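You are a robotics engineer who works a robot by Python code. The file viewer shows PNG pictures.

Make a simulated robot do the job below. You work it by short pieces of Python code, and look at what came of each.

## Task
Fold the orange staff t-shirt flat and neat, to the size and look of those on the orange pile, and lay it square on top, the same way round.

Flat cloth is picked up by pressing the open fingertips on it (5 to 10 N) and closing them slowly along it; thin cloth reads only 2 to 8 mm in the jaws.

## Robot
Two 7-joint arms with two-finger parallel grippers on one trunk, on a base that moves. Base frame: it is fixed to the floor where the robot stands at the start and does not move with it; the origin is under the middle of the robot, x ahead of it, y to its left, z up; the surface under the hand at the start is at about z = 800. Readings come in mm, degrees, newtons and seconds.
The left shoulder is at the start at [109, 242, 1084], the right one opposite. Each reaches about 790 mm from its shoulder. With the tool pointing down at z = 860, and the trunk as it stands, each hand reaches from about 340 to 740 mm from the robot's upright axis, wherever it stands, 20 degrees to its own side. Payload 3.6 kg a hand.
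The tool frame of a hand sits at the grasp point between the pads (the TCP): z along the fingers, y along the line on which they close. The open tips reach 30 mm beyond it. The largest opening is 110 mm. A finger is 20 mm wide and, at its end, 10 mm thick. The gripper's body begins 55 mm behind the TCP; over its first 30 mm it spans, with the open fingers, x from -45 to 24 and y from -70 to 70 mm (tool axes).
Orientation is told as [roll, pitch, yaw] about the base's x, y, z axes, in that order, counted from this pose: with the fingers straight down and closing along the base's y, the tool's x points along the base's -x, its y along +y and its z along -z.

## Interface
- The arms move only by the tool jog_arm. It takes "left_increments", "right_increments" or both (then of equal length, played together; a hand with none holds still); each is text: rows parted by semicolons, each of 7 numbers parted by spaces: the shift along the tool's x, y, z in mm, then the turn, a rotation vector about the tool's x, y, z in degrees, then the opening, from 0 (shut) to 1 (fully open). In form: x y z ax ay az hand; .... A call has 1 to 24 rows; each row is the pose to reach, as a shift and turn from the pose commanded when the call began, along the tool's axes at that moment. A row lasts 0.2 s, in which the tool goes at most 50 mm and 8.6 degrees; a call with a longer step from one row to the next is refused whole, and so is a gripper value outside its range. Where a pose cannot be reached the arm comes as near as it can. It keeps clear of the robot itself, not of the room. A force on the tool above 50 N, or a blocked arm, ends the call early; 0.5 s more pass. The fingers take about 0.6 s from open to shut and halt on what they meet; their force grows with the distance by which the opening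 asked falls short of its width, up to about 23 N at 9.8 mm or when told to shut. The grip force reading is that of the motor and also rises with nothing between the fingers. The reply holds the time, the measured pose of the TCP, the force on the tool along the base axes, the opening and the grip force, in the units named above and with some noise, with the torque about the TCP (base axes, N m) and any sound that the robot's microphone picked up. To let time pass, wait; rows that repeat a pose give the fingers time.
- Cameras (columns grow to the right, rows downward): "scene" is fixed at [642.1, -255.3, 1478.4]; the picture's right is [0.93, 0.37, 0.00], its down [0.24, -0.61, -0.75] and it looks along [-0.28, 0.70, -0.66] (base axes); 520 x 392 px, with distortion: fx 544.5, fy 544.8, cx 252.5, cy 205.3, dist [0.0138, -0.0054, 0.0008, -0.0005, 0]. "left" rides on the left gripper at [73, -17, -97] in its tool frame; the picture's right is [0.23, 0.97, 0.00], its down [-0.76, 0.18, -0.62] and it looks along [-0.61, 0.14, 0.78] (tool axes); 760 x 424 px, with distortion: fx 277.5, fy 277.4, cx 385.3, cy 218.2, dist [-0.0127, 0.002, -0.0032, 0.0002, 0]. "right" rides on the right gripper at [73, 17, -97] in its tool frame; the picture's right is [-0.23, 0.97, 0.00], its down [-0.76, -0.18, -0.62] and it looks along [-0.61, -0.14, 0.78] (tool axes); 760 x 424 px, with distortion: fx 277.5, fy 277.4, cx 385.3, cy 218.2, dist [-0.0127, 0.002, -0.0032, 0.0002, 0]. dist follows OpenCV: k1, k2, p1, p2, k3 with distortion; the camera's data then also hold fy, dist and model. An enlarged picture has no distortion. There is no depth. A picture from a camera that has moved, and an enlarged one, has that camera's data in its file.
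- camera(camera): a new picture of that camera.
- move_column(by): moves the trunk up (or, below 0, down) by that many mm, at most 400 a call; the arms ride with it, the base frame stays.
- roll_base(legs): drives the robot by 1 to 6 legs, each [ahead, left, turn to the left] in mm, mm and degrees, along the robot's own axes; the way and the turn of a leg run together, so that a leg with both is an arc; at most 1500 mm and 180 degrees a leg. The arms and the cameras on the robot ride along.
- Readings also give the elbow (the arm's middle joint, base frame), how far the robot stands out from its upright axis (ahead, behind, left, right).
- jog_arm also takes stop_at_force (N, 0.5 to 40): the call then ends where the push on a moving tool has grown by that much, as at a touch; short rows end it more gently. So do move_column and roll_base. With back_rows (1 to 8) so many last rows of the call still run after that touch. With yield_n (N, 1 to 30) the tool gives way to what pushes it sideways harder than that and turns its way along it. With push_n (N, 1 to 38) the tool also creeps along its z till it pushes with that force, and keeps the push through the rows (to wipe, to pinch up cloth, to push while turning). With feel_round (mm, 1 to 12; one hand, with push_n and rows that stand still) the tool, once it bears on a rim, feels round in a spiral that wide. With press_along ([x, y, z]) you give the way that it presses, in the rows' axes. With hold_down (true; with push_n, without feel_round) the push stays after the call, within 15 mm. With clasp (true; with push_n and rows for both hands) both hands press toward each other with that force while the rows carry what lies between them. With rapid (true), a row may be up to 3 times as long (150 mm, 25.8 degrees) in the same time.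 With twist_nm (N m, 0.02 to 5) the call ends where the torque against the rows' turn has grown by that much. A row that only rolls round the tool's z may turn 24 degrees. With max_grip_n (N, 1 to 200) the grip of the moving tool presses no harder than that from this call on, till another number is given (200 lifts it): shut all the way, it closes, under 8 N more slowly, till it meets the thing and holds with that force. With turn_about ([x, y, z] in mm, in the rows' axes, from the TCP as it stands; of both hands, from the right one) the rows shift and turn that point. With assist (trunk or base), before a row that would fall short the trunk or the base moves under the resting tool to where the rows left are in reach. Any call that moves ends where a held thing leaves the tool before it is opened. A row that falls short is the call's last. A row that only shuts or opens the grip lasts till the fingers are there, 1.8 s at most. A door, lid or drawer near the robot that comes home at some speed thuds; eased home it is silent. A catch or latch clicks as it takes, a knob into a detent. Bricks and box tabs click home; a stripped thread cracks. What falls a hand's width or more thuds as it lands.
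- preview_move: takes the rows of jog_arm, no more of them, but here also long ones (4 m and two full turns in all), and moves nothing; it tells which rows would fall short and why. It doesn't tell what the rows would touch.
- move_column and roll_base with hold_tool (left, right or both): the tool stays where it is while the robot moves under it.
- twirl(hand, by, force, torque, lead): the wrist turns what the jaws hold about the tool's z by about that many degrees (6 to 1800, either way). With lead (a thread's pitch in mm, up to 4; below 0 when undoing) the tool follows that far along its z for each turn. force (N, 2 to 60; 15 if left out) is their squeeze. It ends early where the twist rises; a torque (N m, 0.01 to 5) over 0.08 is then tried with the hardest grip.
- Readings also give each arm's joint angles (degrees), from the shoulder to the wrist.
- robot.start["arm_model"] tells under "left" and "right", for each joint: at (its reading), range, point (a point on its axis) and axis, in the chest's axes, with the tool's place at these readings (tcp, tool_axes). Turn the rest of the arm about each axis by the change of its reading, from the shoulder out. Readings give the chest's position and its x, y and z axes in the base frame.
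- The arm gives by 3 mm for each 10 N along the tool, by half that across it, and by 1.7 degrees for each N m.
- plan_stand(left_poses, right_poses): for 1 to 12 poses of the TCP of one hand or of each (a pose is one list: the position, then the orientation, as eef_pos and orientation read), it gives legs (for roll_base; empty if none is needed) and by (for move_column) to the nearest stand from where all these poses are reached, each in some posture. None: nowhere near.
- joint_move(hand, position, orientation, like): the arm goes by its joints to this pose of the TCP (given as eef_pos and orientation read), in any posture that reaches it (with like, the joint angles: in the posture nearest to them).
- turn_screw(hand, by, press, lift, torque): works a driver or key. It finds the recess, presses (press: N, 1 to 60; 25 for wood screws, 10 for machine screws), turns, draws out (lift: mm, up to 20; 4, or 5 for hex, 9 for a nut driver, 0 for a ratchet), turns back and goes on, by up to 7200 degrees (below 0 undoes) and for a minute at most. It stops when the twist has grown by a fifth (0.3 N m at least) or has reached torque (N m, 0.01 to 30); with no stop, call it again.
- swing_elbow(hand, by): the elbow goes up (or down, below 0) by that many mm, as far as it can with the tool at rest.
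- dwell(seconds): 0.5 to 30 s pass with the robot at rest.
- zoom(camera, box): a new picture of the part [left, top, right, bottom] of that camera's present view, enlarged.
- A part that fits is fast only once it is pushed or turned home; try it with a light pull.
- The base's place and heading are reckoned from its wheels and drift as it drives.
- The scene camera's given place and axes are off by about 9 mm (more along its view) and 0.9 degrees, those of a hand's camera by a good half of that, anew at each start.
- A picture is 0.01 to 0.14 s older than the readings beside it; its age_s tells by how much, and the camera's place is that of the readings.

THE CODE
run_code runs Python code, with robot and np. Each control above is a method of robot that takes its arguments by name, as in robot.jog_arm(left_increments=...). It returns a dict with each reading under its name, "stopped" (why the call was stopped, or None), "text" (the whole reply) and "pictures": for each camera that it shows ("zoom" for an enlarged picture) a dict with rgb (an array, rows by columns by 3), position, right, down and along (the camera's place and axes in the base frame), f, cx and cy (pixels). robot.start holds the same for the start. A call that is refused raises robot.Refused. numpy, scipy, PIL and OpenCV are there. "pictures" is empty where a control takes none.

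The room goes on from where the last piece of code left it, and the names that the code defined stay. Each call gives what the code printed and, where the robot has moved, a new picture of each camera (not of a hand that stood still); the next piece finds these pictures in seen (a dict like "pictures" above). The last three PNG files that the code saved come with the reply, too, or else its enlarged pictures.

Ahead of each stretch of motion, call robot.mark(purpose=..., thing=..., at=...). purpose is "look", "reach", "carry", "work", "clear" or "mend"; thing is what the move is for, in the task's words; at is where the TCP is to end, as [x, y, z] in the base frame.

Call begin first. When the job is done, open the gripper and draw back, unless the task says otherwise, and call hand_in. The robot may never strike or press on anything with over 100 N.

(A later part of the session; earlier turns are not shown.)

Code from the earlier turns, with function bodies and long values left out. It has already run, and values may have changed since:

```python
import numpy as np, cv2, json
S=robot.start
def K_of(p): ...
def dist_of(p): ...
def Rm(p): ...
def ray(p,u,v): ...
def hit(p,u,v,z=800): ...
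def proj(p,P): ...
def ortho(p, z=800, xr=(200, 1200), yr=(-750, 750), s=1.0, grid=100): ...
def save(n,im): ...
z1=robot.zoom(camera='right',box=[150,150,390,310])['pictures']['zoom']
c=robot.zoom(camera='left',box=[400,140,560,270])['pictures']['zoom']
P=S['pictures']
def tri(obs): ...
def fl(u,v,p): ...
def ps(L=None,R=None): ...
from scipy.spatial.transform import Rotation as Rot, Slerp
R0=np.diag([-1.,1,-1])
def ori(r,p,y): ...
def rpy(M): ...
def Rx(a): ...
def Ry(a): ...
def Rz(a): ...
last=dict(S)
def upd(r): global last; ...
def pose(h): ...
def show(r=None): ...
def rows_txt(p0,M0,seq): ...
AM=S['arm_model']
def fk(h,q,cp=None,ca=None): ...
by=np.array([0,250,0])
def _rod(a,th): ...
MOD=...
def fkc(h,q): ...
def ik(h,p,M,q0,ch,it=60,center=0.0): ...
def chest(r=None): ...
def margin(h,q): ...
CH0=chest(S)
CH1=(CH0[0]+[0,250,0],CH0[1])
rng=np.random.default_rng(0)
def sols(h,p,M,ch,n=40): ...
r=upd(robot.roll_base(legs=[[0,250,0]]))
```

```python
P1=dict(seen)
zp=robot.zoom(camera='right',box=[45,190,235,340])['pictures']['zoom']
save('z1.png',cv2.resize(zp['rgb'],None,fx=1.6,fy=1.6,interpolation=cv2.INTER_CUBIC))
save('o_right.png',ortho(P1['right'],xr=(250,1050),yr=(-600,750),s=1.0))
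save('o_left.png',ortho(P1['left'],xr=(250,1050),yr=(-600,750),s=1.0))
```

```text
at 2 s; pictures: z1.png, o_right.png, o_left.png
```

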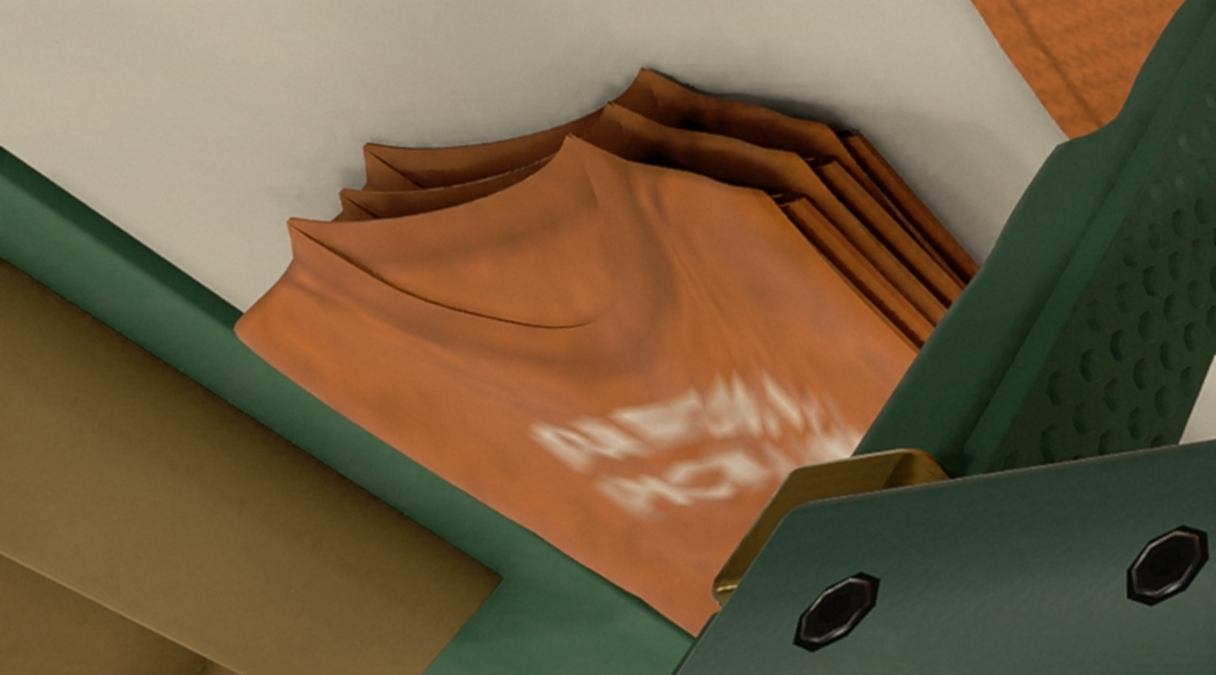

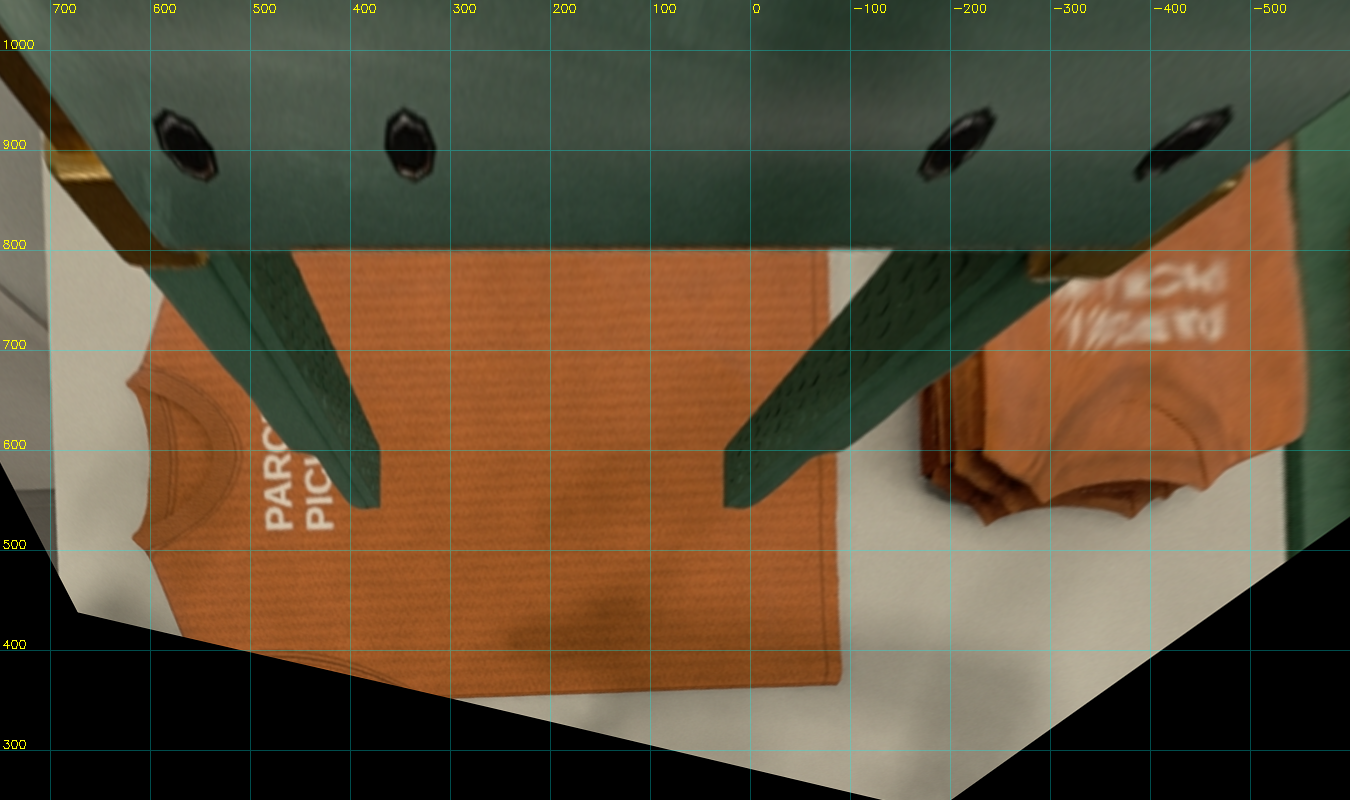

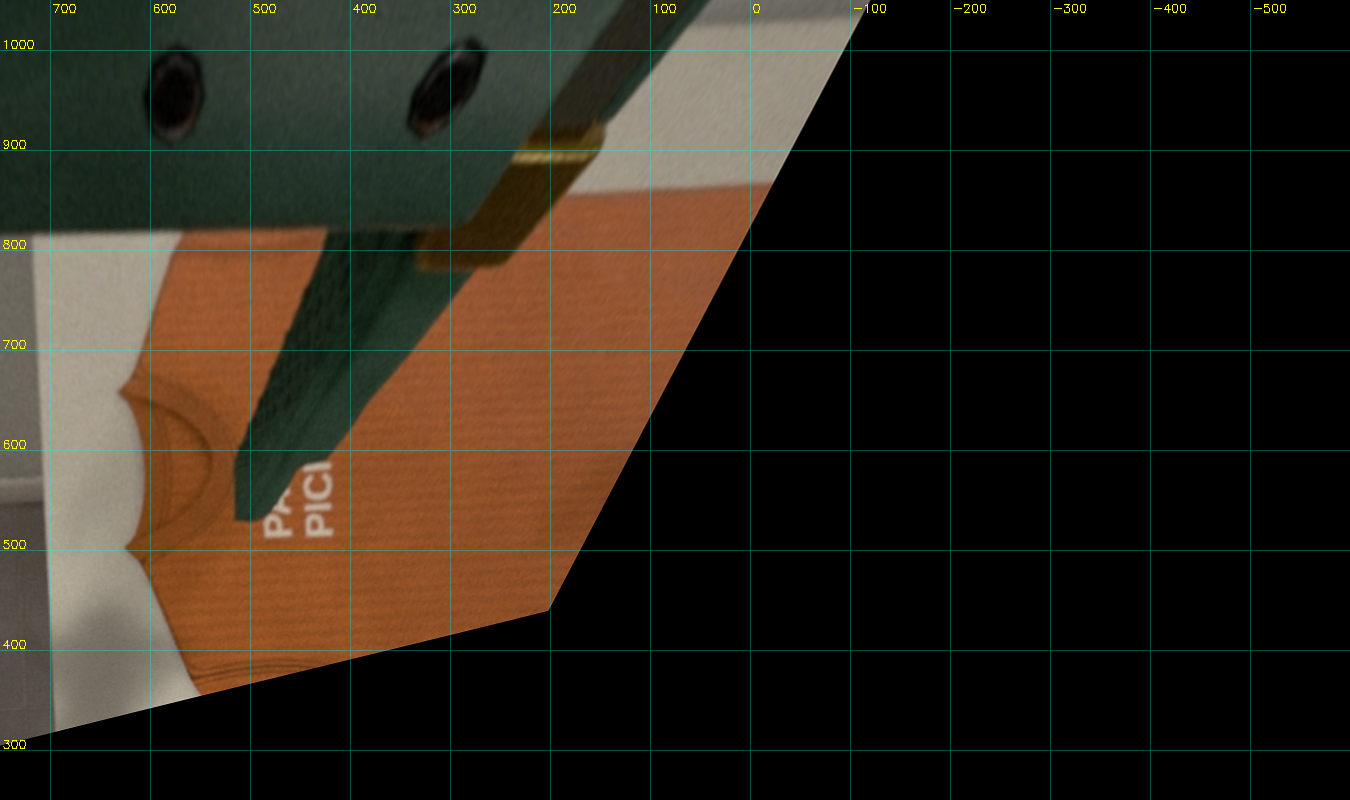

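```python
s=1/1.6
print('top tipR',tri([(z1,*fl(591,249,z1)),(zp,290*s,219*s)]))
print('top cornR',tri([(z1,*fl(638,176,z1)),(zp,235*s,330*s)]))
print('top cornL',tri([(z1,*fl(261,265,z1)),(zp,765*s,190*s)]))
print('bot tipL',tri([(z1,*fl(367,347,z1)),(zp,643*s,68*s)]))
print('bot tipR',tri([(z1,*fl(559,293,z1)),(zp,366*s,143*s)]))
for z in(845,850,855):
    print(z,'R edge',hit(zp,235*s,330*s,z).round(),hit(zp,450*s,475*s,z).round(),hit(zp,697*s,636*s,z).round(),'L edge',hit(zp,770*s,195*s,z).round(),hit(zp,915*s,350*s,z).round(),'tips',hit(zp,290*s,219*s,z).round(),hit(zp,570*s,135*s,z).round())
save('o1.png',ortho(zp,z=850,xr=(480,900),yr=(-520,-100),s=2,grid=50))
CH=chest()
def track(h,q,path,ch,n=6):
    res=[];pp,Mp=path[0]
    for p,M in path:
        sl=Slerp([0,1],Rot.from_matrix([Mp,M]))
        for t in np.linspace(0,1,n)[1:]:
            q,ep,er,el=ik(h,np.array(pp)*(1-t)+np.array(p)*t,sl(t).as_matrix(),q,ch,it=25,center=0.5)
        res.append((np.round(p),q.round(),round(ep,1),round(er,1),el.round())); pp,Mp=p,M
    return res
def O(yaw,lean=0): return Ry(-lean)@ori(0,0,yaw)   # lean>0: fingers point toward +x
for h,y,yaw,dx in(('left',550,-90,0),('right',-68,90,22)):
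    path=[([445+dx,y,930],O(yaw)),([445+dx,y,830],O(yaw)),([600+dx,y,1060],O(yaw,15)),([370+dx,y,840],O(yaw,35)),([590+dx,y,900],O(yaw)),([625+dx,y,830],O(yaw)),([400+dx,y,1060],O(yaw)),([610+dx,y,840],O(yaw,-20))]
    for x in track(h,[89,66,-84,116,113,-103,-8],path,CH): print(h,*x)
```

```text
top tipR (array([ 538.9, -381.6,  841.7]), [0.7, 0.7])
top cornR (array([ 576.4, -435.9,  857.3]), [0.5, 0.5])
top cornL (array([ 561.2, -163.9,  859.4]), [3.6, 3.6])
bot tipL (array([ 525.2, -232.6,  802.5]), [0.8, 0.8])
bot tipR (array([ 532.1, -376.7,  803.2]), [1.2, 1.2])
845 R edge [ 584. -460.  845.] [ 692. -457.  845.] [ 849. -449.  845.] L edge [ 569. -179.  845.] [ 663. -179.  845.] tips [ 536. -375.  845.] [ 525. -231.  845.]
850 R edge [ 581. -450.  850.] [ 687. -447.  850.] [ 842. -440.  850.] L edge [ 566. -173.  850.] [ 658. -173.  850.] tips [ 533. -367.  850.] [ 523. -225.  850.]
855 R edge [ 577. -440.  855.] [ 682. -438.  855.] [ 835. -430.  855.] L edge [ 562. -167.  855.] [ 654. -167.  855.] tips [ 531. -358.  855.] [ 520. -218.  855.]
left [445 550 930] [ 115.   67.  -95.  121.  132. -112.    0.] 0.0 0.0 [ 252.  765. 1108.]
left [445 550 830] [  92.   66.  -88.  120.  113. -102.   -5.] 0.0 0.0 [ 252.  764. 1051.]
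left [ 600  550 1060] [ 123.   48.  -88.   86.  131. -116.  -13.] 0.0 0.0 [ 321.  704. 1157.]
left [370 550 840] [ 70.  91. -85. 144.  50. -80.  11.] 84.6 11.9 [ 124.  802. 1073.]
left [590 550 900] [ 102.   46.  -86.   83.  125. -113.  -17.] 0.0 0.0 [ 340.  696. 1078.]
left [625 550 830] [  91.   39.  -79.   69.  114. -108.  -26.] 0.0 0.0 [ 359.  664. 1030.]
left [ 400  550 1060] [ 146.   66. -105.  122.  162. -127.   10.] 0.0 0.0 [ 220.  765. 1179.]
left [610 550 840] [  96.   27.  -85.   45.  138. -132.  -24.] 0.0 0.0 [ 392.  607. 1043.]
right [467 -68 930] [ 113.   67.  -94.  116.  132. -113.   -3.] 0.0 0.0 [ 259. -268. 1106.]
right [467 -68 830] [  91.   66.  -86.  115.  113. -102.   -9.] 0.0 0.0 [ 259. -267. 1052.]
right [ 622  -68 1060] [ 121.   47.  -86.   80.  129. -117.  -17.] 0.0 0.0 [ 333. -202. 1153.]
right [392 -68 840] [ 71.  91. -83. 144.  53. -76.   7.] 51.2 7.2 [ 133. -306. 1074.]
right [612 -68 900] [ 101.   45.  -84.   76.  125. -114.  -21.] 0.0 0.0 [ 351. -192. 1074.]
right [647 -68 830] [  91.   37.  -76.   61.  113. -109.  -32.] 0.0 0.0 [ 371. -155. 1027.]
right [ 422  -68 1060] [ 145.   67. -106.  117.  160. -128.    7.] 0.0 0.0 [ 228. -269. 1176.]
right [632 -68 840] [  95.   20.  -75.   27.  129. -136.  -32.] 0.0 0.0 [ 408.  -74. 1040.]
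at 2 s; pictures: o1.png
```

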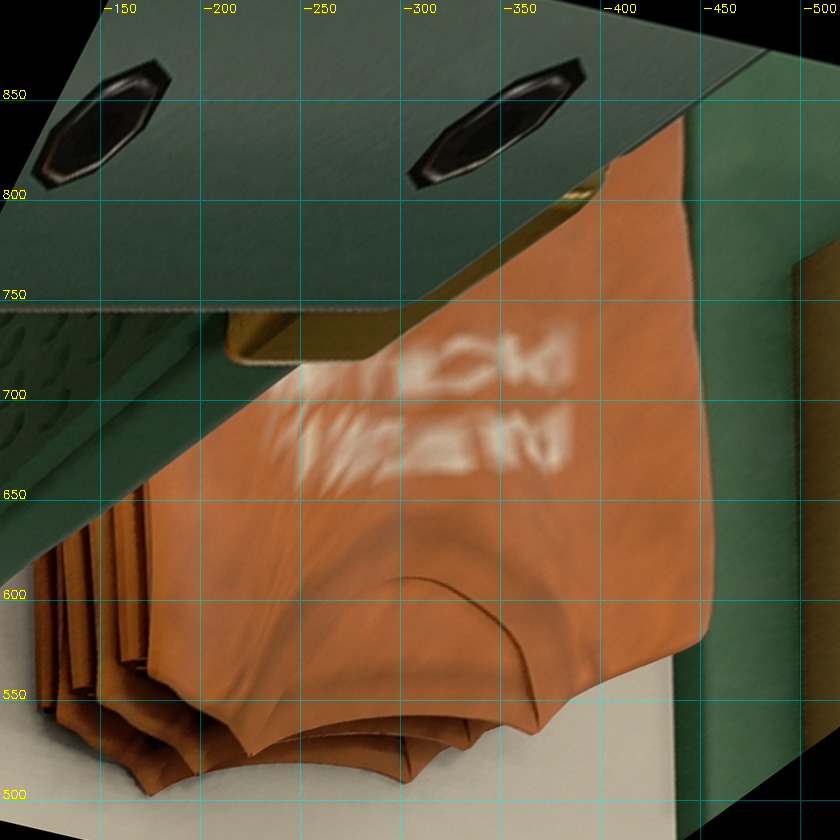

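```python
tgt={'left':([442,552,925],O(-90+2)),'right':([469,-66,925],O(90+2))}
QT={}
for h in tgt:
    q0=np.array(last[h+'_joint angles']); 
    q1,ep,er,el=ik(h,*tgt[h],[100,66,-88,118,122,-108,-4],CH); QT[h]=q1
    print(h,q1.round(),ep,er)
    for t in np.linspace(0,1,9):
        x,M,pts,ax=fk(h,q0*(1-t)+q1*t); print('  ',x.round(),M[:,2].round(2),pts[3].round(),pts[5].round())
```

```text
left [ 108.   67.  -88.  122.  132. -115.    4.] 1.913296856586044e-05 3.289495725054725e-06
   [ 407.  643. 1093.] [-0. -0. -1.] [ 128.  719. 1296.] [ 407.  644. 1283.]
   [ 384.  686. 1071.] [ 0.  -0.1 -1. ] [  94.  750. 1258.] [ 379.  700. 1260.]
   [ 369.  706. 1037.] [ 0.  -0.1 -1. ] [  76.  774. 1212.] [ 362.  734. 1225.]
   [366. 704. 999.] [ 0.  -0.2 -1. ] [  76.  791. 1165.] [ 361.  745. 1184.]
   [375. 685. 964.] [ 0.  -0.3 -1. ] [  93.  800. 1123.] [ 374.  734. 1148.]
   [390. 653. 939.] [-0.  -0.3 -1. ] [ 124.  802. 1092.] [ 395.  704. 1122.]
   [409. 616. 925.] [-0.1 -0.2 -1. ] [ 165.  797. 1075.] [ 417.  660. 1110.]
   [426. 581. 921.] [-0.  -0.1 -1. ] [ 209.  785. 1076.] [ 434.  607. 1109.]
   [442. 552. 925.] [-0. -0. -1.] [ 250.  767. 1094.] [ 442.  552. 1115.]
right [ 107.   66.  -87.  116.  132. -116.   -4.] 2.112495500713062e-05 8.769635037907088e-06
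   [ 411.  235. 1106.] [-0.  0. -1.] [ 365.  -48. 1257.] [ 412.  235. 1296.]
   [ 387.  278. 1117.] [-0.3  0.4 -0.9] [ 369.  -82. 1235.] [ 436.  196. 1282.]
   [ 391.  311. 1174.] [-0.3  0.8 -0.5] [ 368. -115. 1212.] [ 456.  156. 1264.]
   [ 452.  306. 1236.] [-0.1  1.  -0. ] [ 363. -146. 1188.] [ 471.  117. 1242.]
   [ 550.  253. 1248.] [0.4 0.9 0.2] [ 352. -175. 1165.] [ 481.   78. 1218.]
   [ 628.  166. 1184.] [ 0.8  0.7 -0.1] [ 336. -202. 1143.] [ 486.   40. 1192.]
   [ 636.   73. 1073.] [ 0.8  0.4 -0.5] [ 315. -227. 1123.] [ 486.    3. 1166.]
   [569.  -5. 975.] [ 0.5  0.1 -0.9] [ 290. -248. 1106.] [ 480.  -33. 1140.]
   [469. -66. 925.] [ 0. -0. -1.] [ 262. -267. 1092.] [ 469.  -66. 1115.]
at 2 s; pictures: none, as the robot has not moved
```

```python
for h in('left','right'):
    p,M=tgt[h]
    robot.mark(purpose='reach',thing='orange staff t-shirt',at=list(map(float,p)))
    r=upd(robot.joint_move(hand=h,position=list(map(float,p)),orientation=[float(x) for x in rpy(M)],like=[float(x) for x in QT[h]]))
    show(r)
```

```text
t 6.2 stopped None base [-4.6, 243.2, 0.2] chest [87.4, 247.2, 1089.9]
  left [442.1, 551.7, 924.8] [0.0, -0.2, -88.0] F [0.0, 0.1, -0.2] w 110.0 gf 0.1 q [105.9, 67.4, -85.9, 121.6, 132.1, -115.7, 4.4] el [249.1, 767.0, 1090.9]
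  right [411.2, 234.5, 1105.3] [0.1, 0.2, 0.0] F [-0.3, 0.3, 0.1] w 110.0 gf 0.1 q [138.0, 15.7, -88.9, 99.1, -94.8, 116.0, -133.2] el [365.1, -49.0, 1256.1]
t 11.7 stopped None base [-4.6, 243.2, 0.2] chest [87.6, 247.1, 1089.4]
  left [441.6, 552.1, 925.1] [0.0, -0.2, -88.0] F [0.0, 0.0, -0.2] w 110.0 gf 0.1 q [106.0, 67.6, -85.8, 121.7, 132.2, -115.8, 4.4] el [247.9, 767.0, 1090.9]
  right [469.2, -66.4, 924.9] [0.0, -0.3, 92.0] F [0.0, 0.1, 0.1] w 110.0 gf 0.0 q [105.7, 66.4, -85.8, 115.8, 131.7, -116.0, -3.5] el [261.1, -268.0, 1090.0]
at 12 s; pictures: scene, right, left
```

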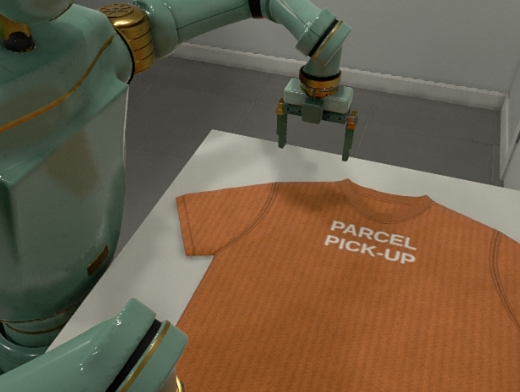

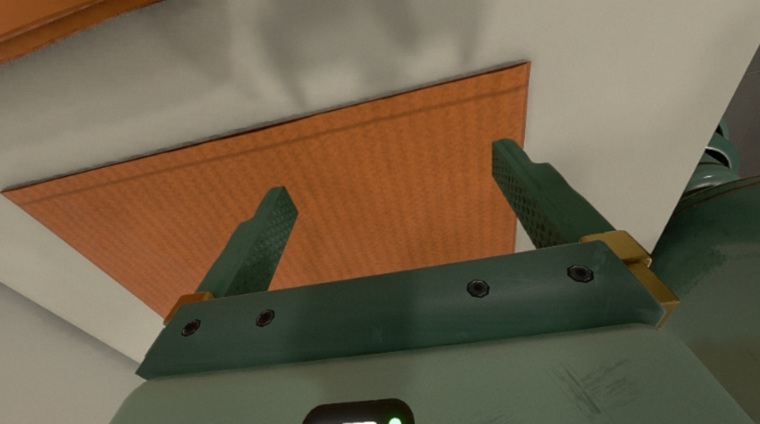

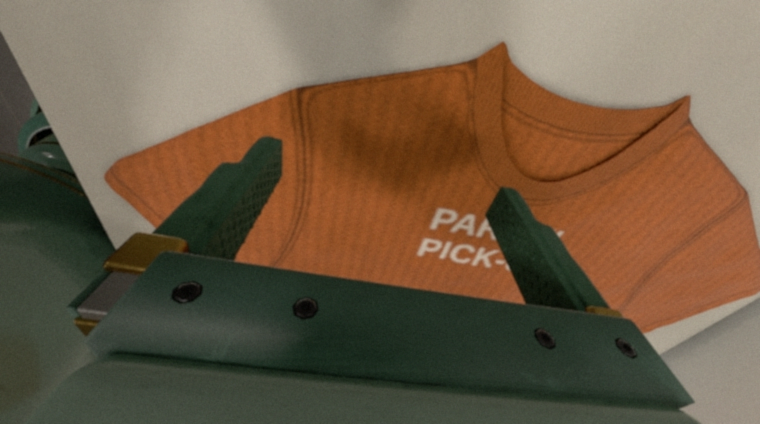

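```python
P2=dict(seen)
save('o_right.png',ortho(P2['right'],z=803,xr=(300,920),yr=(-220,150),s=1.6,grid=50))
save('o_left.png',ortho(P2['left'],z=803,xr=(170,900),yr=(300,720),s=1.4,grid=50))
zz=robot.zoom(camera='right',box=[200,50,540,200])['pictures']['zoom']; save('z1.png',zz['rgb'])
print('hem',hit(P2['right'],530,61,803),hit(P2['right'],2,191,803))
print('tips',hit(P2['left'],503,42,803),hit(P2['left'],690,96,803),'seams',hit(P2['left'],296,88,803),hit(P2['left'],747,191,803))
print(tri([(P2['right'],530,61),(P['right'],322,46),(P1['right'],151,95)]))
print(tri([(P2['left'],503,42),(c,498,104),(P1['left'],359,139)]))
```

```text
hem [363.1 -86.  803. ] [844.7 -69.3 803. ]
tips [505. 622. 803.] [660.1 628.4 803. ] seams [372.5 556.3 803. ] [794.1 575.5 803. ]
(array([366.6, -85. , 804.7]), [3.0, 2.2, 1.1])
(array([500.6, 623.8, 806.3]), [3.5, 1.1, 2.5])
at 12 s; pictures: o_right.png, o_left.png, z1.png
```

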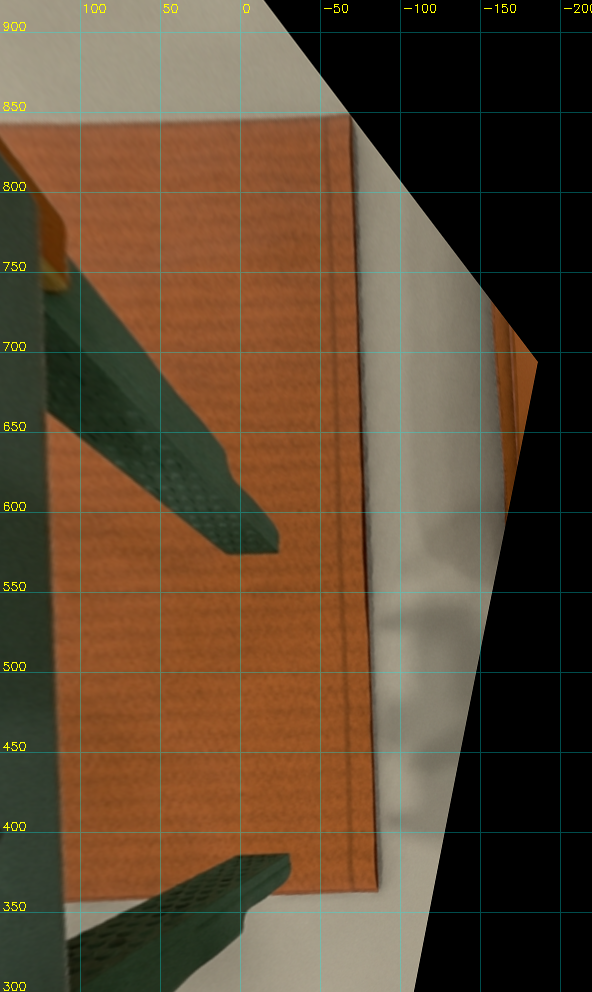

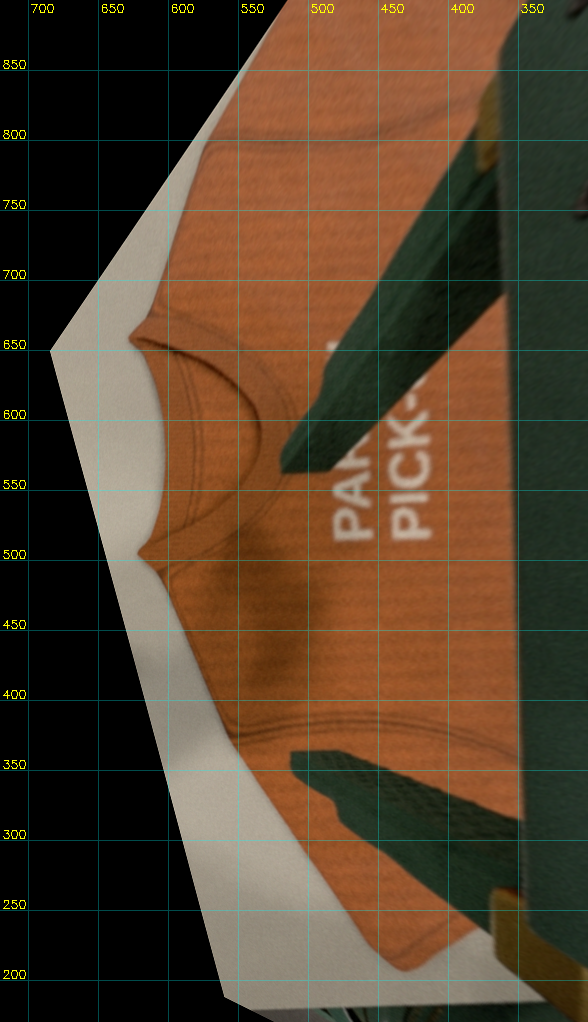

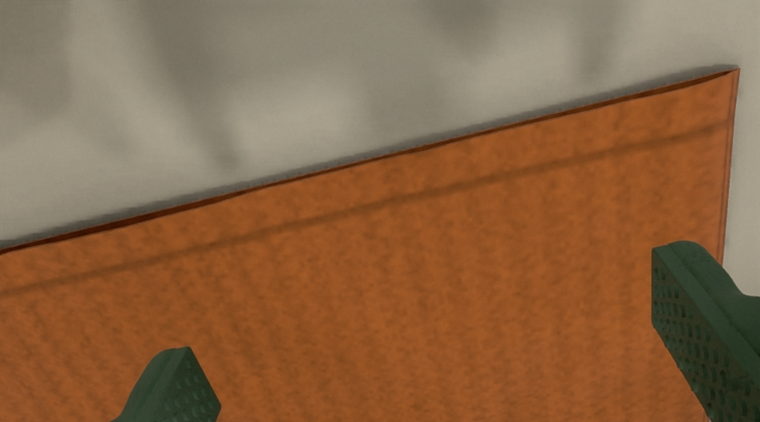

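```python
from scipy.interpolate import PchipInterpolator
GR={'left':1.0,'right':1.0}
def plan(paths,vmax=35,wmax=6.5,nmin=3,n=None,start=None,ease=True):
    """paths: {hand:[(p,M,g),...]} equal length; returns dense rows per hand"""
    hs=list(paths); K=len(paths[hs[0]])
    full={h:[((start or {}).get(h) or (*pose(h),GR[h]))]+list(paths[h]) for h in hs}
    seg=np.array([max(max(np.linalg.norm(np.array(full[h][i+1][0],float)-full[h][i][0])/vmax,np.degrees(Rot.from_matrix(full[h][i+1][1]@full[h][i][1].T).magnitude())/wmax,0.3) for h in hs) for i in range(K)])
    s=np.r_[0,np.cumsum(seg)]; N=n or max(nmin,int(np.ceil(s[-1]+(2 if ease else 0))))
    v=np.ones(N)
    if ease and N>=4: v[0]=v[-1]=0.35; v[1]=v[-2]=0.75
    ts=np.cumsum(v)/v.sum()*s[-1]; ts[-1]=s[-1]
    out={}
    for h in hs:
        Pp=PchipInterpolator(s,np.array([np.array(f[0],float) for f in full[h]]))(ts)
        Ms=Slerp(s,Rot.from_matrix([f[1] for f in full[h]]))(ts).as_matrix()
        G=np.interp(ts,s,[f[2] for f in full[h]])
        out[h]=list(zip(Pp,Ms,G))
    return out
def run(rows,preview=False,**kw):
    hs=list(rows); N=len(rows[hs[0]]); r=None
    if preview:
        idx=np.unique(np.linspace(0,N-1,min(N,24)).round().astype(int))
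        r=robot.preview_move(**{h+'_increments':rows_txt(*pose(h),[rows[h][i] for i in idx]) for h in hs}); print('preview',N,'rows:',r['text'][:600]); return r
    for i in range(0,N,24):
        r=upd(robot.jog_arm(**{h+'_increments':rows_txt(*pose(h),rows[h][i:i+24]) for h in hs},**kw))
        for h in hs: GR[h]=rows[h][min(i+23,N-1)][2]
        if r['stopped']: break
    return r
def still(gs,hands=('left','right'),**kw):
    r=upd(robot.jog_arm(**{h+'_increments':'; '.join(f'0 0 0 0 0 0 {g:.4f}' for g in gs) for h in hands},**kw))
    for h in hands: GR[h]=gs[-1]
    return r
g=70/110
robot.mark(purpose='reach',thing='orange staff t-shirt',at=[442,552,832])
rows=plan({'left':[([442,552,843],O(-88),g)],'right':[([464,-66,843],O(92),g)]},vmax=25)
r=run(rows); show(r)
r=still([g]*6,push_n=7); show(r); print(r['text'][-400:])
```

```text
t 13.3 stopped None base [-4.6, 243.2, 0.2] chest [87.8, 246.9, 1089.4]
  left [442.5, 552.3, 842.7] [-0.2, 0.2, -88.1] F [-0.1, -0.2, 0.2] w 69.7 gf 0.1 q [93.2, 67.0, -87.0, 120.9, 115.2, -104.2, -1.7] el [249.2, 766.0, 1056.9]
  right [464.0, -66.0, 843.3] [0.3, 0.2, 92.1] F [-0.1, 0.0, 0.1] w 69.7 gf 0.1 q [93.4, 66.5, -86.6, 116.3, 115.9, -104.3, -8.9] el [259.0, -268.0, 1058.1]
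t 14.9 stopped None base [-4.6, 243.2, 0.2] chest [86.8, 247.1, 1089.7]
  left [442.0, 552.5, 830.8] [0.0, 0.1, -88.1] F [-0.3, -0.1, 7.4] w 69.8 gf 0.0 q [91.2, 66.8, -87.2, 120.4, 112.6, -102.2, -2.7] el [249.1, 764.8, 1052.0]
  right [464.0, -65.7, 831.2] [0.1, 0.2, 92.1] F [0.9, 0.4, 5.8] w 69.7 gf 0.1 q [91.5, 66.2, -86.7, 115.8, 113.5, -102.4, -9.9] el [259.0, -267.0, 1053.0]
-267.0, 1053.0]
left joints allow a turn about the tool's z of: [170.0, -180.0]
right joints allow a turn about the tool's z of: [180.0, -170.0]
trunk travel left (down, up): [-202.0, 561.0]
robot x, y, heading: [-4.6, 243.2, 0.2]
stands out: [520.0, 270.0, 580.0, 580.0]
chest position: [86.8, 247.1, 1089.7]
chest axes: [[0.9688, 0.0071, -0.2478], [-0.0074, 1.0, -0.0001], [0.2478, 0.0019, 0.9688]]
at 15 s; pictures: scene, right, left
```

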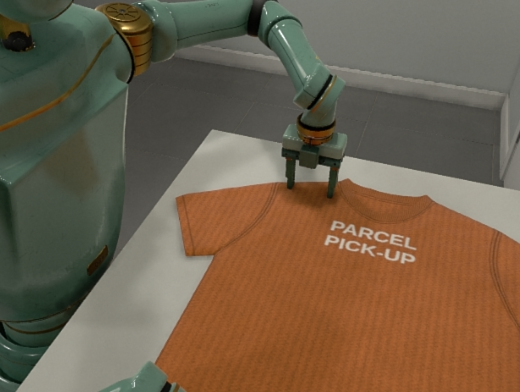

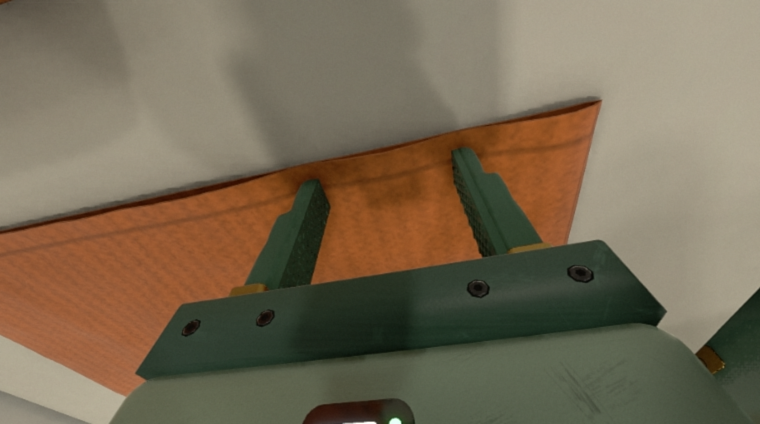

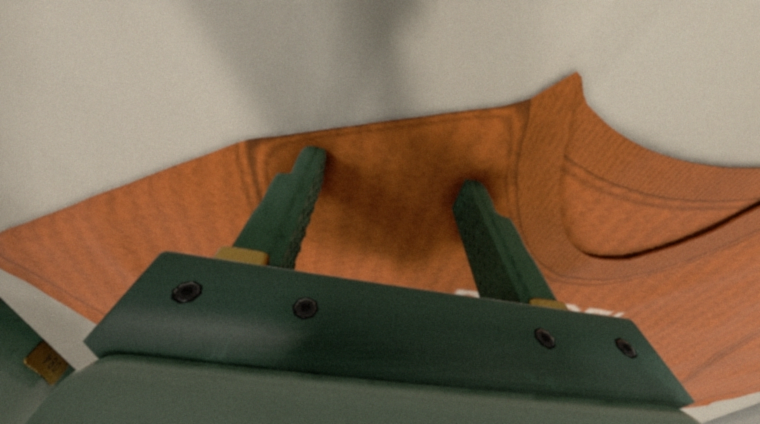

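```python
robot.mark(purpose='work',thing='orange staff t-shirt',at=[442,552,831])
r=still(list(np.linspace(g,0,11)[1:])+[0,0],push_n=7); show(r)
zr=robot.zoom(camera='right',box=[270,80,570,250])['pictures']['zoom']; save('z1.png',zr['rgb'][::-1,::-1])
zl=robot.zoom(camera='left',box=[240,80,540,250])['pictures']['zoom']; save('z2.png',zl['rgb'][::-1,::-1])
```

```text
t 24.7 stopped None base [-4.6, 243.2, 0.2] chest [86.5, 246.9, 1089.6]
  left [441.6, 552.0, 830.8] [0.2, 0.0, -88.0] F [-0.4, 0.7, 8.0] w 8.8 gf 2.9 q [91.0, 66.9, -86.9, 120.6, 112.3, -102.1, -2.6] el [247.9, 765.1, 1052.1]
  right [464.0, -65.5, 831.2] [0.1, 0.3, 92.1] F [-1.1, 0.2, 6.3] w 8.5 gf 2.9 q [91.4, 66.1, -86.6, 115.8, 113.5, -102.6, -9.7] el [260.1, -267.0, 1051.8]
at 25 s; pictures: scene, right, left, z1.png, z2.png
```

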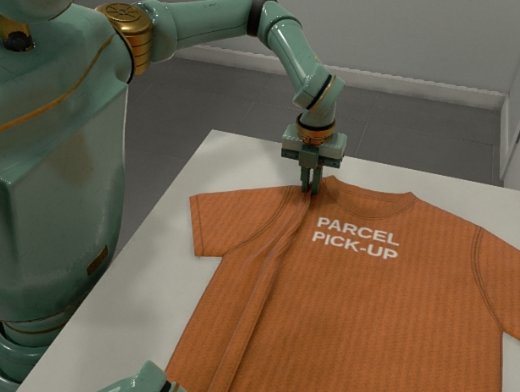

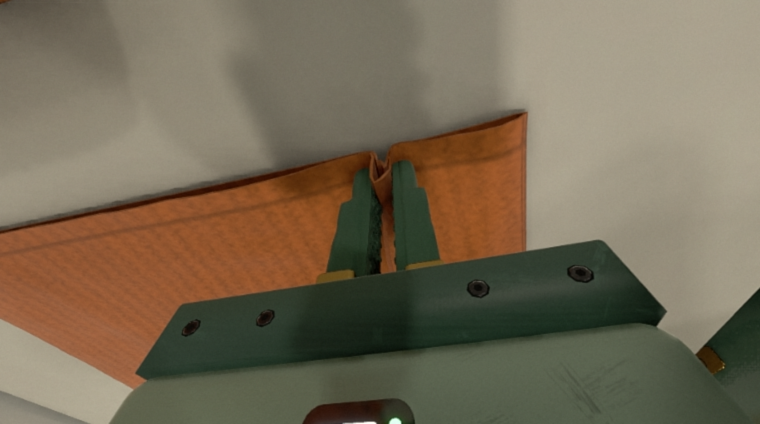

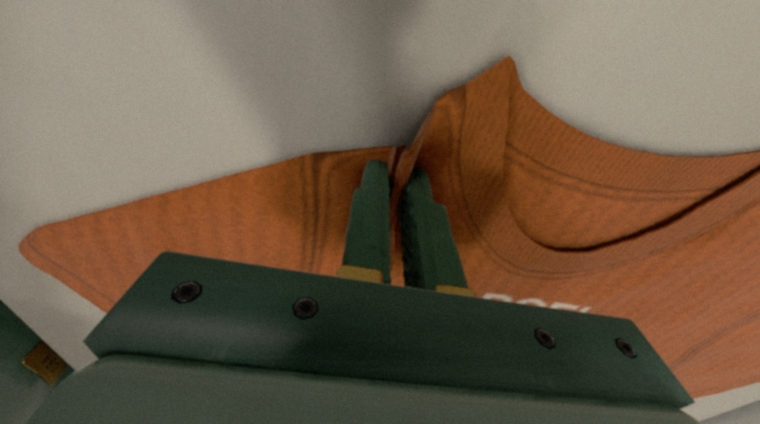

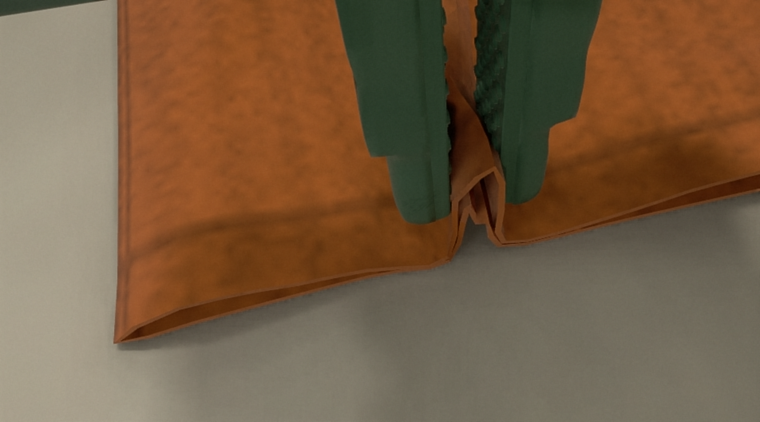

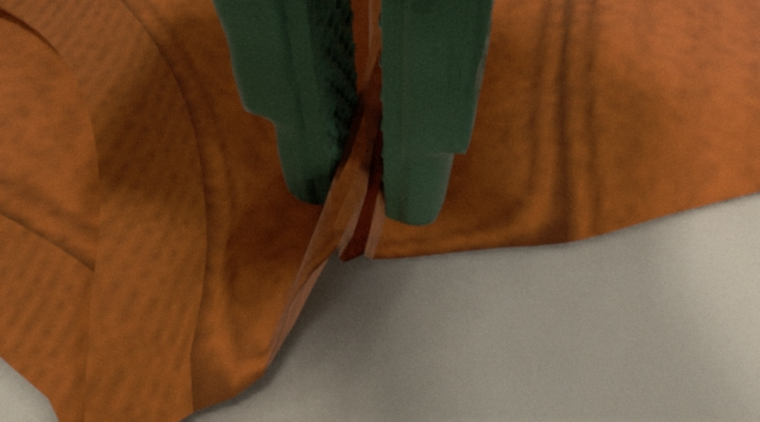

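```python
r=robot.camera(camera='right'); print(r['text'])
```

```text
taken
at 25 s; pictures: none, as the robot has not moved
```

```python
def T(tip,M,g): return (np.array(tip,float)-30*M[:,2],M,g)
def O2(yaw,lean,rot=2): return Rz(rot)@Ry(-lean)@ori(0,0,yaw)
robot.mark(purpose='work',thing='orange staff t-shirt',at=[490,555,920])
pl,Ml=pose('left'); pr,Mr=pose('right')
rows=plan({'left':[T([446,553,815],O2(-90,0),0),T([495,556,890],O2(-90,6),0)],'right':[T([468,-66,815],O2(90,0),0),T([517,-66.5,890],O2(90,6),0)]},vmax=18)
rows={h:[(*pose(h),0)]+v+[v[-1]] for h,v in rows.items()}
r=run(rows); show(r)
```

```text
t 27.2 stopped None base [-4.6, 243.2, 0.2] chest [87.8, 247.0, 1089.3]
  left [493.2, 555.9, 916.7] [5.6, 0.2, -87.9] F [0.0, -1.2, -0.2] w 8.3 gf 1.9 q [101.7, 63.4, -82.7, 114.1, 122.8, -111.9, -1.4] el [268.0, 755.8, 1081.0]
  right [513.4, -66.7, 916.9] [-6.2, 0.1, 91.8] F [0.0, 1.0, -0.3] w 4.9 gf 19.5 q [101.3, 63.2, -82.1, 110.3, 121.9, -110.8, -8.7] el [277.1, -259.1, 1079.7]
at 28 s; pictures: scene, right, left
```

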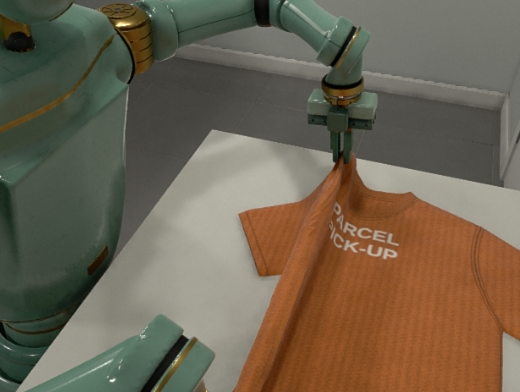

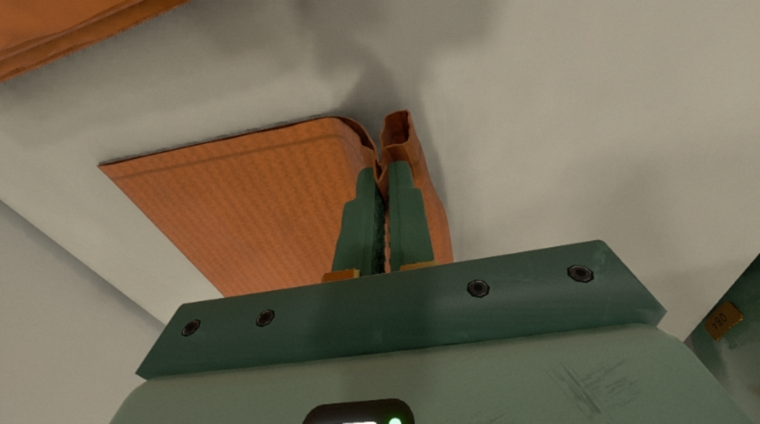

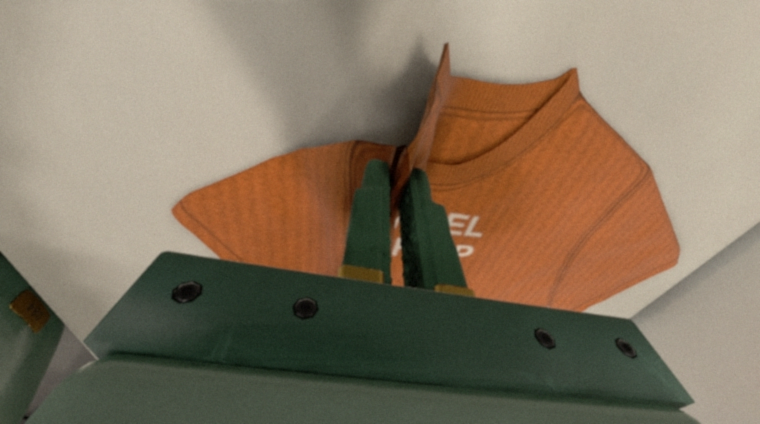

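```python
r=still([0,0],hands=('left',)); show(r); print(r['text'][:400])
```

```text
t 28.0 stopped None base [-4.6, 243.2, 0.2] chest [87.8, 247.0, 1089.3]
  left [492.9, 555.4, 917.1] [5.6, 0.2, -87.9] F [-0.1, -1.0, -0.2] w 8.3 gf 1.9 q [101.8, 63.4, -82.7, 114.2, 122.9, -112.0, -1.3] el [268.0, 755.8, 1081.0]
  right [513.3, -66.8, 916.7] [-6.2, 0.1, 91.8] F [0.0, 1.1, -0.3] w 4.9 gf 19.9 q [101.2, 63.2, -82.1, 110.3, 121.9, -110.8, -8.7] el [277.1, -259.1, 1079.7]
time: 28.0
left_eef_pos: [492.9, 555.4, 917.1]
left_orientation: [5.6, 0.2, -87.9]
left_contact_force: [-0.1, -1.0, -0.2]
left_mean force: [-0.06, -1.02, -0.3]
left_moment: [-0.01, -0.01, 0.02]
left_grip_width: 8.3
left_grip_force: 1.9
left_joint angles: [101.8, 63.4, -82.7, 114.2, 122.9, -112.0, -1.3]
left_elbow: [268.0, 755.8, 1081.0]
right_eef_pos: [513.3, -66.8, 916.7]
right_orientation: [-6.2
at 28 s; pictures: scene
```

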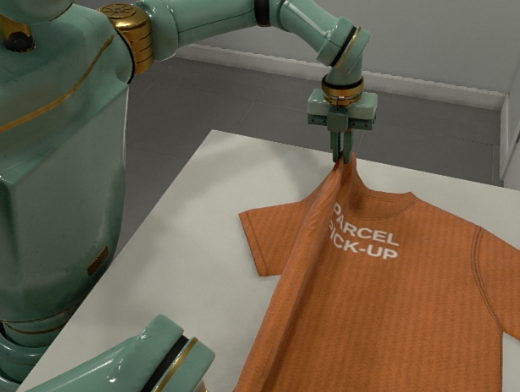

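```python
r=still([0,0,0],hands=('left',),max_grip_n=20); show(r)
```

```text
t 28.8 stopped None base [-4.6, 243.2, 0.2] chest [87.8, 247.0, 1089.3]
  left [492.7, 555.6, 916.9] [5.9, 0.3, -87.9] F [0.1, -1.3, -0.6] w 6.1 gf 21.4 q [101.7, 63.6, -82.6, 114.6, 122.5, -111.8, -1.2] el [267.0, 756.8, 1080.8]
  right [513.3, -66.8, 916.7] [-6.2, 0.1, 91.8] F [0.0, 1.1, -0.3] w 4.9 gf 19.1 q [101.2, 63.2, -82.1, 110.3, 121.9, -110.8, -8.7] el [277.1, -259.1, 1079.7]
at 29 s; pictures: scene
```

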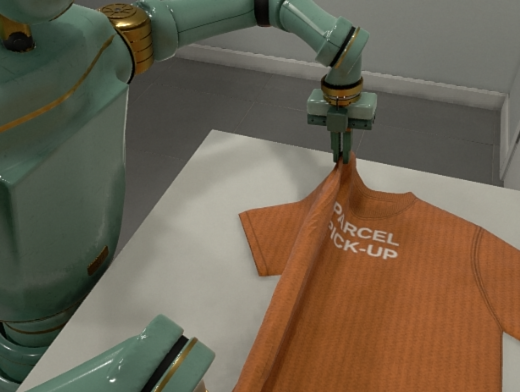

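```python
robot.mark(purpose='work',thing='orange staff t-shirt',at=[628,563,1055])
rows=plan({'left':[T([640,563,1028],O2(-90,22),0)],'right':[T([662,-63.5,1028],O2(90,22),0)]},vmax=25)
run(rows,preview=True)
r=run(rows); show(r)
```

```text
preview 10 rows: every row is in reach
t 31.3 stopped None base [-4.6, 243.2, 0.2] chest [87.9, 246.8, 1089.3]
  left [629.7, 562.0, 1055.2] [21.8, -0.2, -88.3] F [-0.9, -2.1, -0.4] w 5.9 gf 20.4 q [112.0, 47.7, -74.1, 84.9, 118.5, -116.1, -14.5] el [331.0, 702.0, 1123.0]
  right [651.6, -64.4, 1056.1] [-21.6, -0.1, 92.1] F [-0.1, 1.3, -0.6] w 4.9 gf 19.8 q [111.9, 45.4, -73.7, 78.9, 117.7, -114.7, -21.9] el [345.0, -195.1, 1124.2]
at 32 s; pictures: scene, right, left
```

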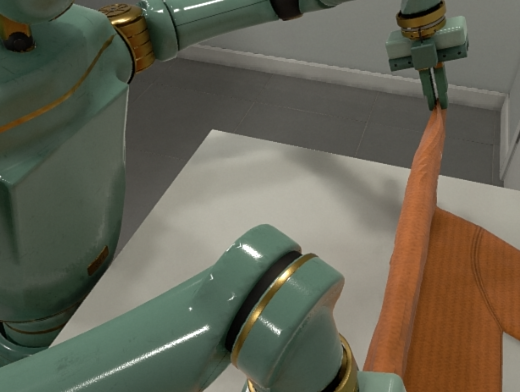

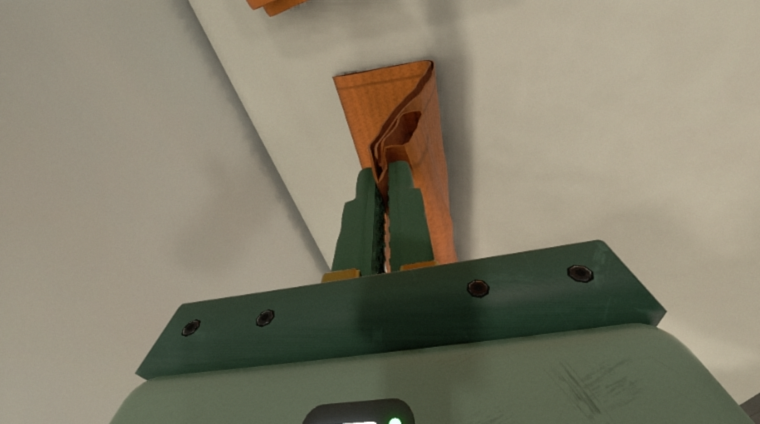

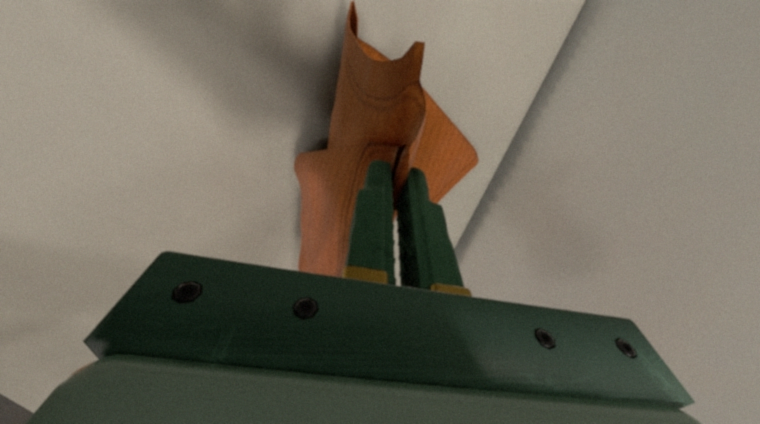

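```python
zl=robot.zoom(camera='left',box=[250,60,450,280])['pictures']['zoom']; save('z1.png',zl['rgb'][::-1,::-1])
zs=robot.zoom(camera='scene',box=[330,90,520,330])['pictures']['zoom']; save('z2.png',zs['rgb'])
for z in(802,815,830): print(z,hit(seen['left'],296,160,z).round(),hit(seen['left'],328,150,z).round(),hit(seen['left'],300,265,z).round())
```

```text
802 [634. 445. 802.] [675. 462. 802.] [654. 232. 802.]
815 [632. 452. 815.] [671. 469. 815.] [651. 248. 815.]
830 [629. 461. 830.] [666. 477. 830.] [647. 265. 830.]
at 32 s; pictures: z1.png, z2.png
```

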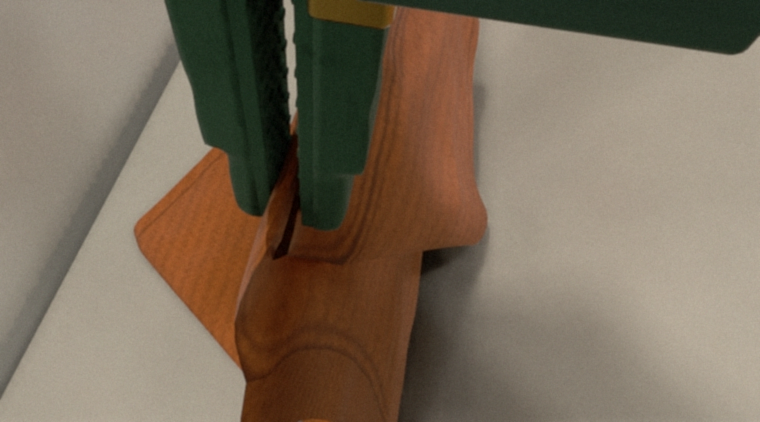

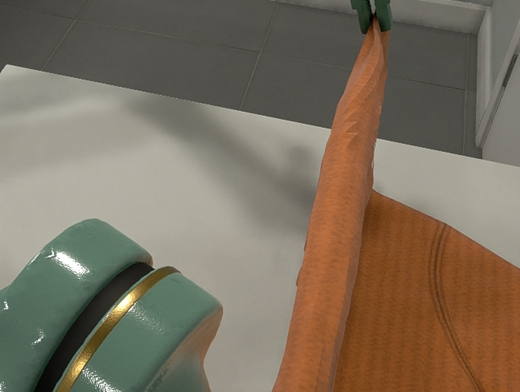

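```python
for uv in((297,283),(303,250)):
    print(tri([(zs,*uv),(zl,*fl(482,240,zl))]))
```

```text
(array([630.5, 439.4, 778.1]), [7.2, 7.2])
(array([626.5, 456.9, 810.4]), [5.6, 5.6])
at 32 s; pictures: none, as the robot has not moved
```

```python
robot.mark(purpose='work',thing='orange staff t-shirt',at=[598,561,1080])
rows=plan({'left':[T([635,563.5,1056],O2(-90,24),0),T([610,562.5,1056],O2(-90,25),0)],'right':[T([657,-64.5,1056],O2(90,24),0),T([632,-65.5,1056],O2(90,25),0)]},vmax=18)
r=run(rows); show(r)
zl=robot.zoom(camera='left',box=[250,60,450,280])['pictures']['zoom']; save('z1.png',zl['rgb'][::-1,::-1])
```

```text
t 33.6 stopped None base [-4.5, 243.2, 0.2] chest [88.1, 247.0, 1089.3]
  left [597.2, 562.7, 1082.5] [24.8, 0.1, -87.8] F [-0.5, -2.5, -0.5] w 5.9 gf 20.2 q [115.7, 52.5, -74.2, 94.3, 121.5, -118.4, -8.3] el [309.0, 721.1, 1134.0]
  right [619.6, -65.1, 1082.8] [-25.2, 0.1, 92.2] F [0.1, 1.5, -0.4] w 4.9 gf 19.2 q [114.6, 51.0, -73.2, 89.4, 119.8, -116.0, -16.4] el [323.1, -217.9, 1132.0]
at 35 s; pictures: scene, right, left, z1.png
```

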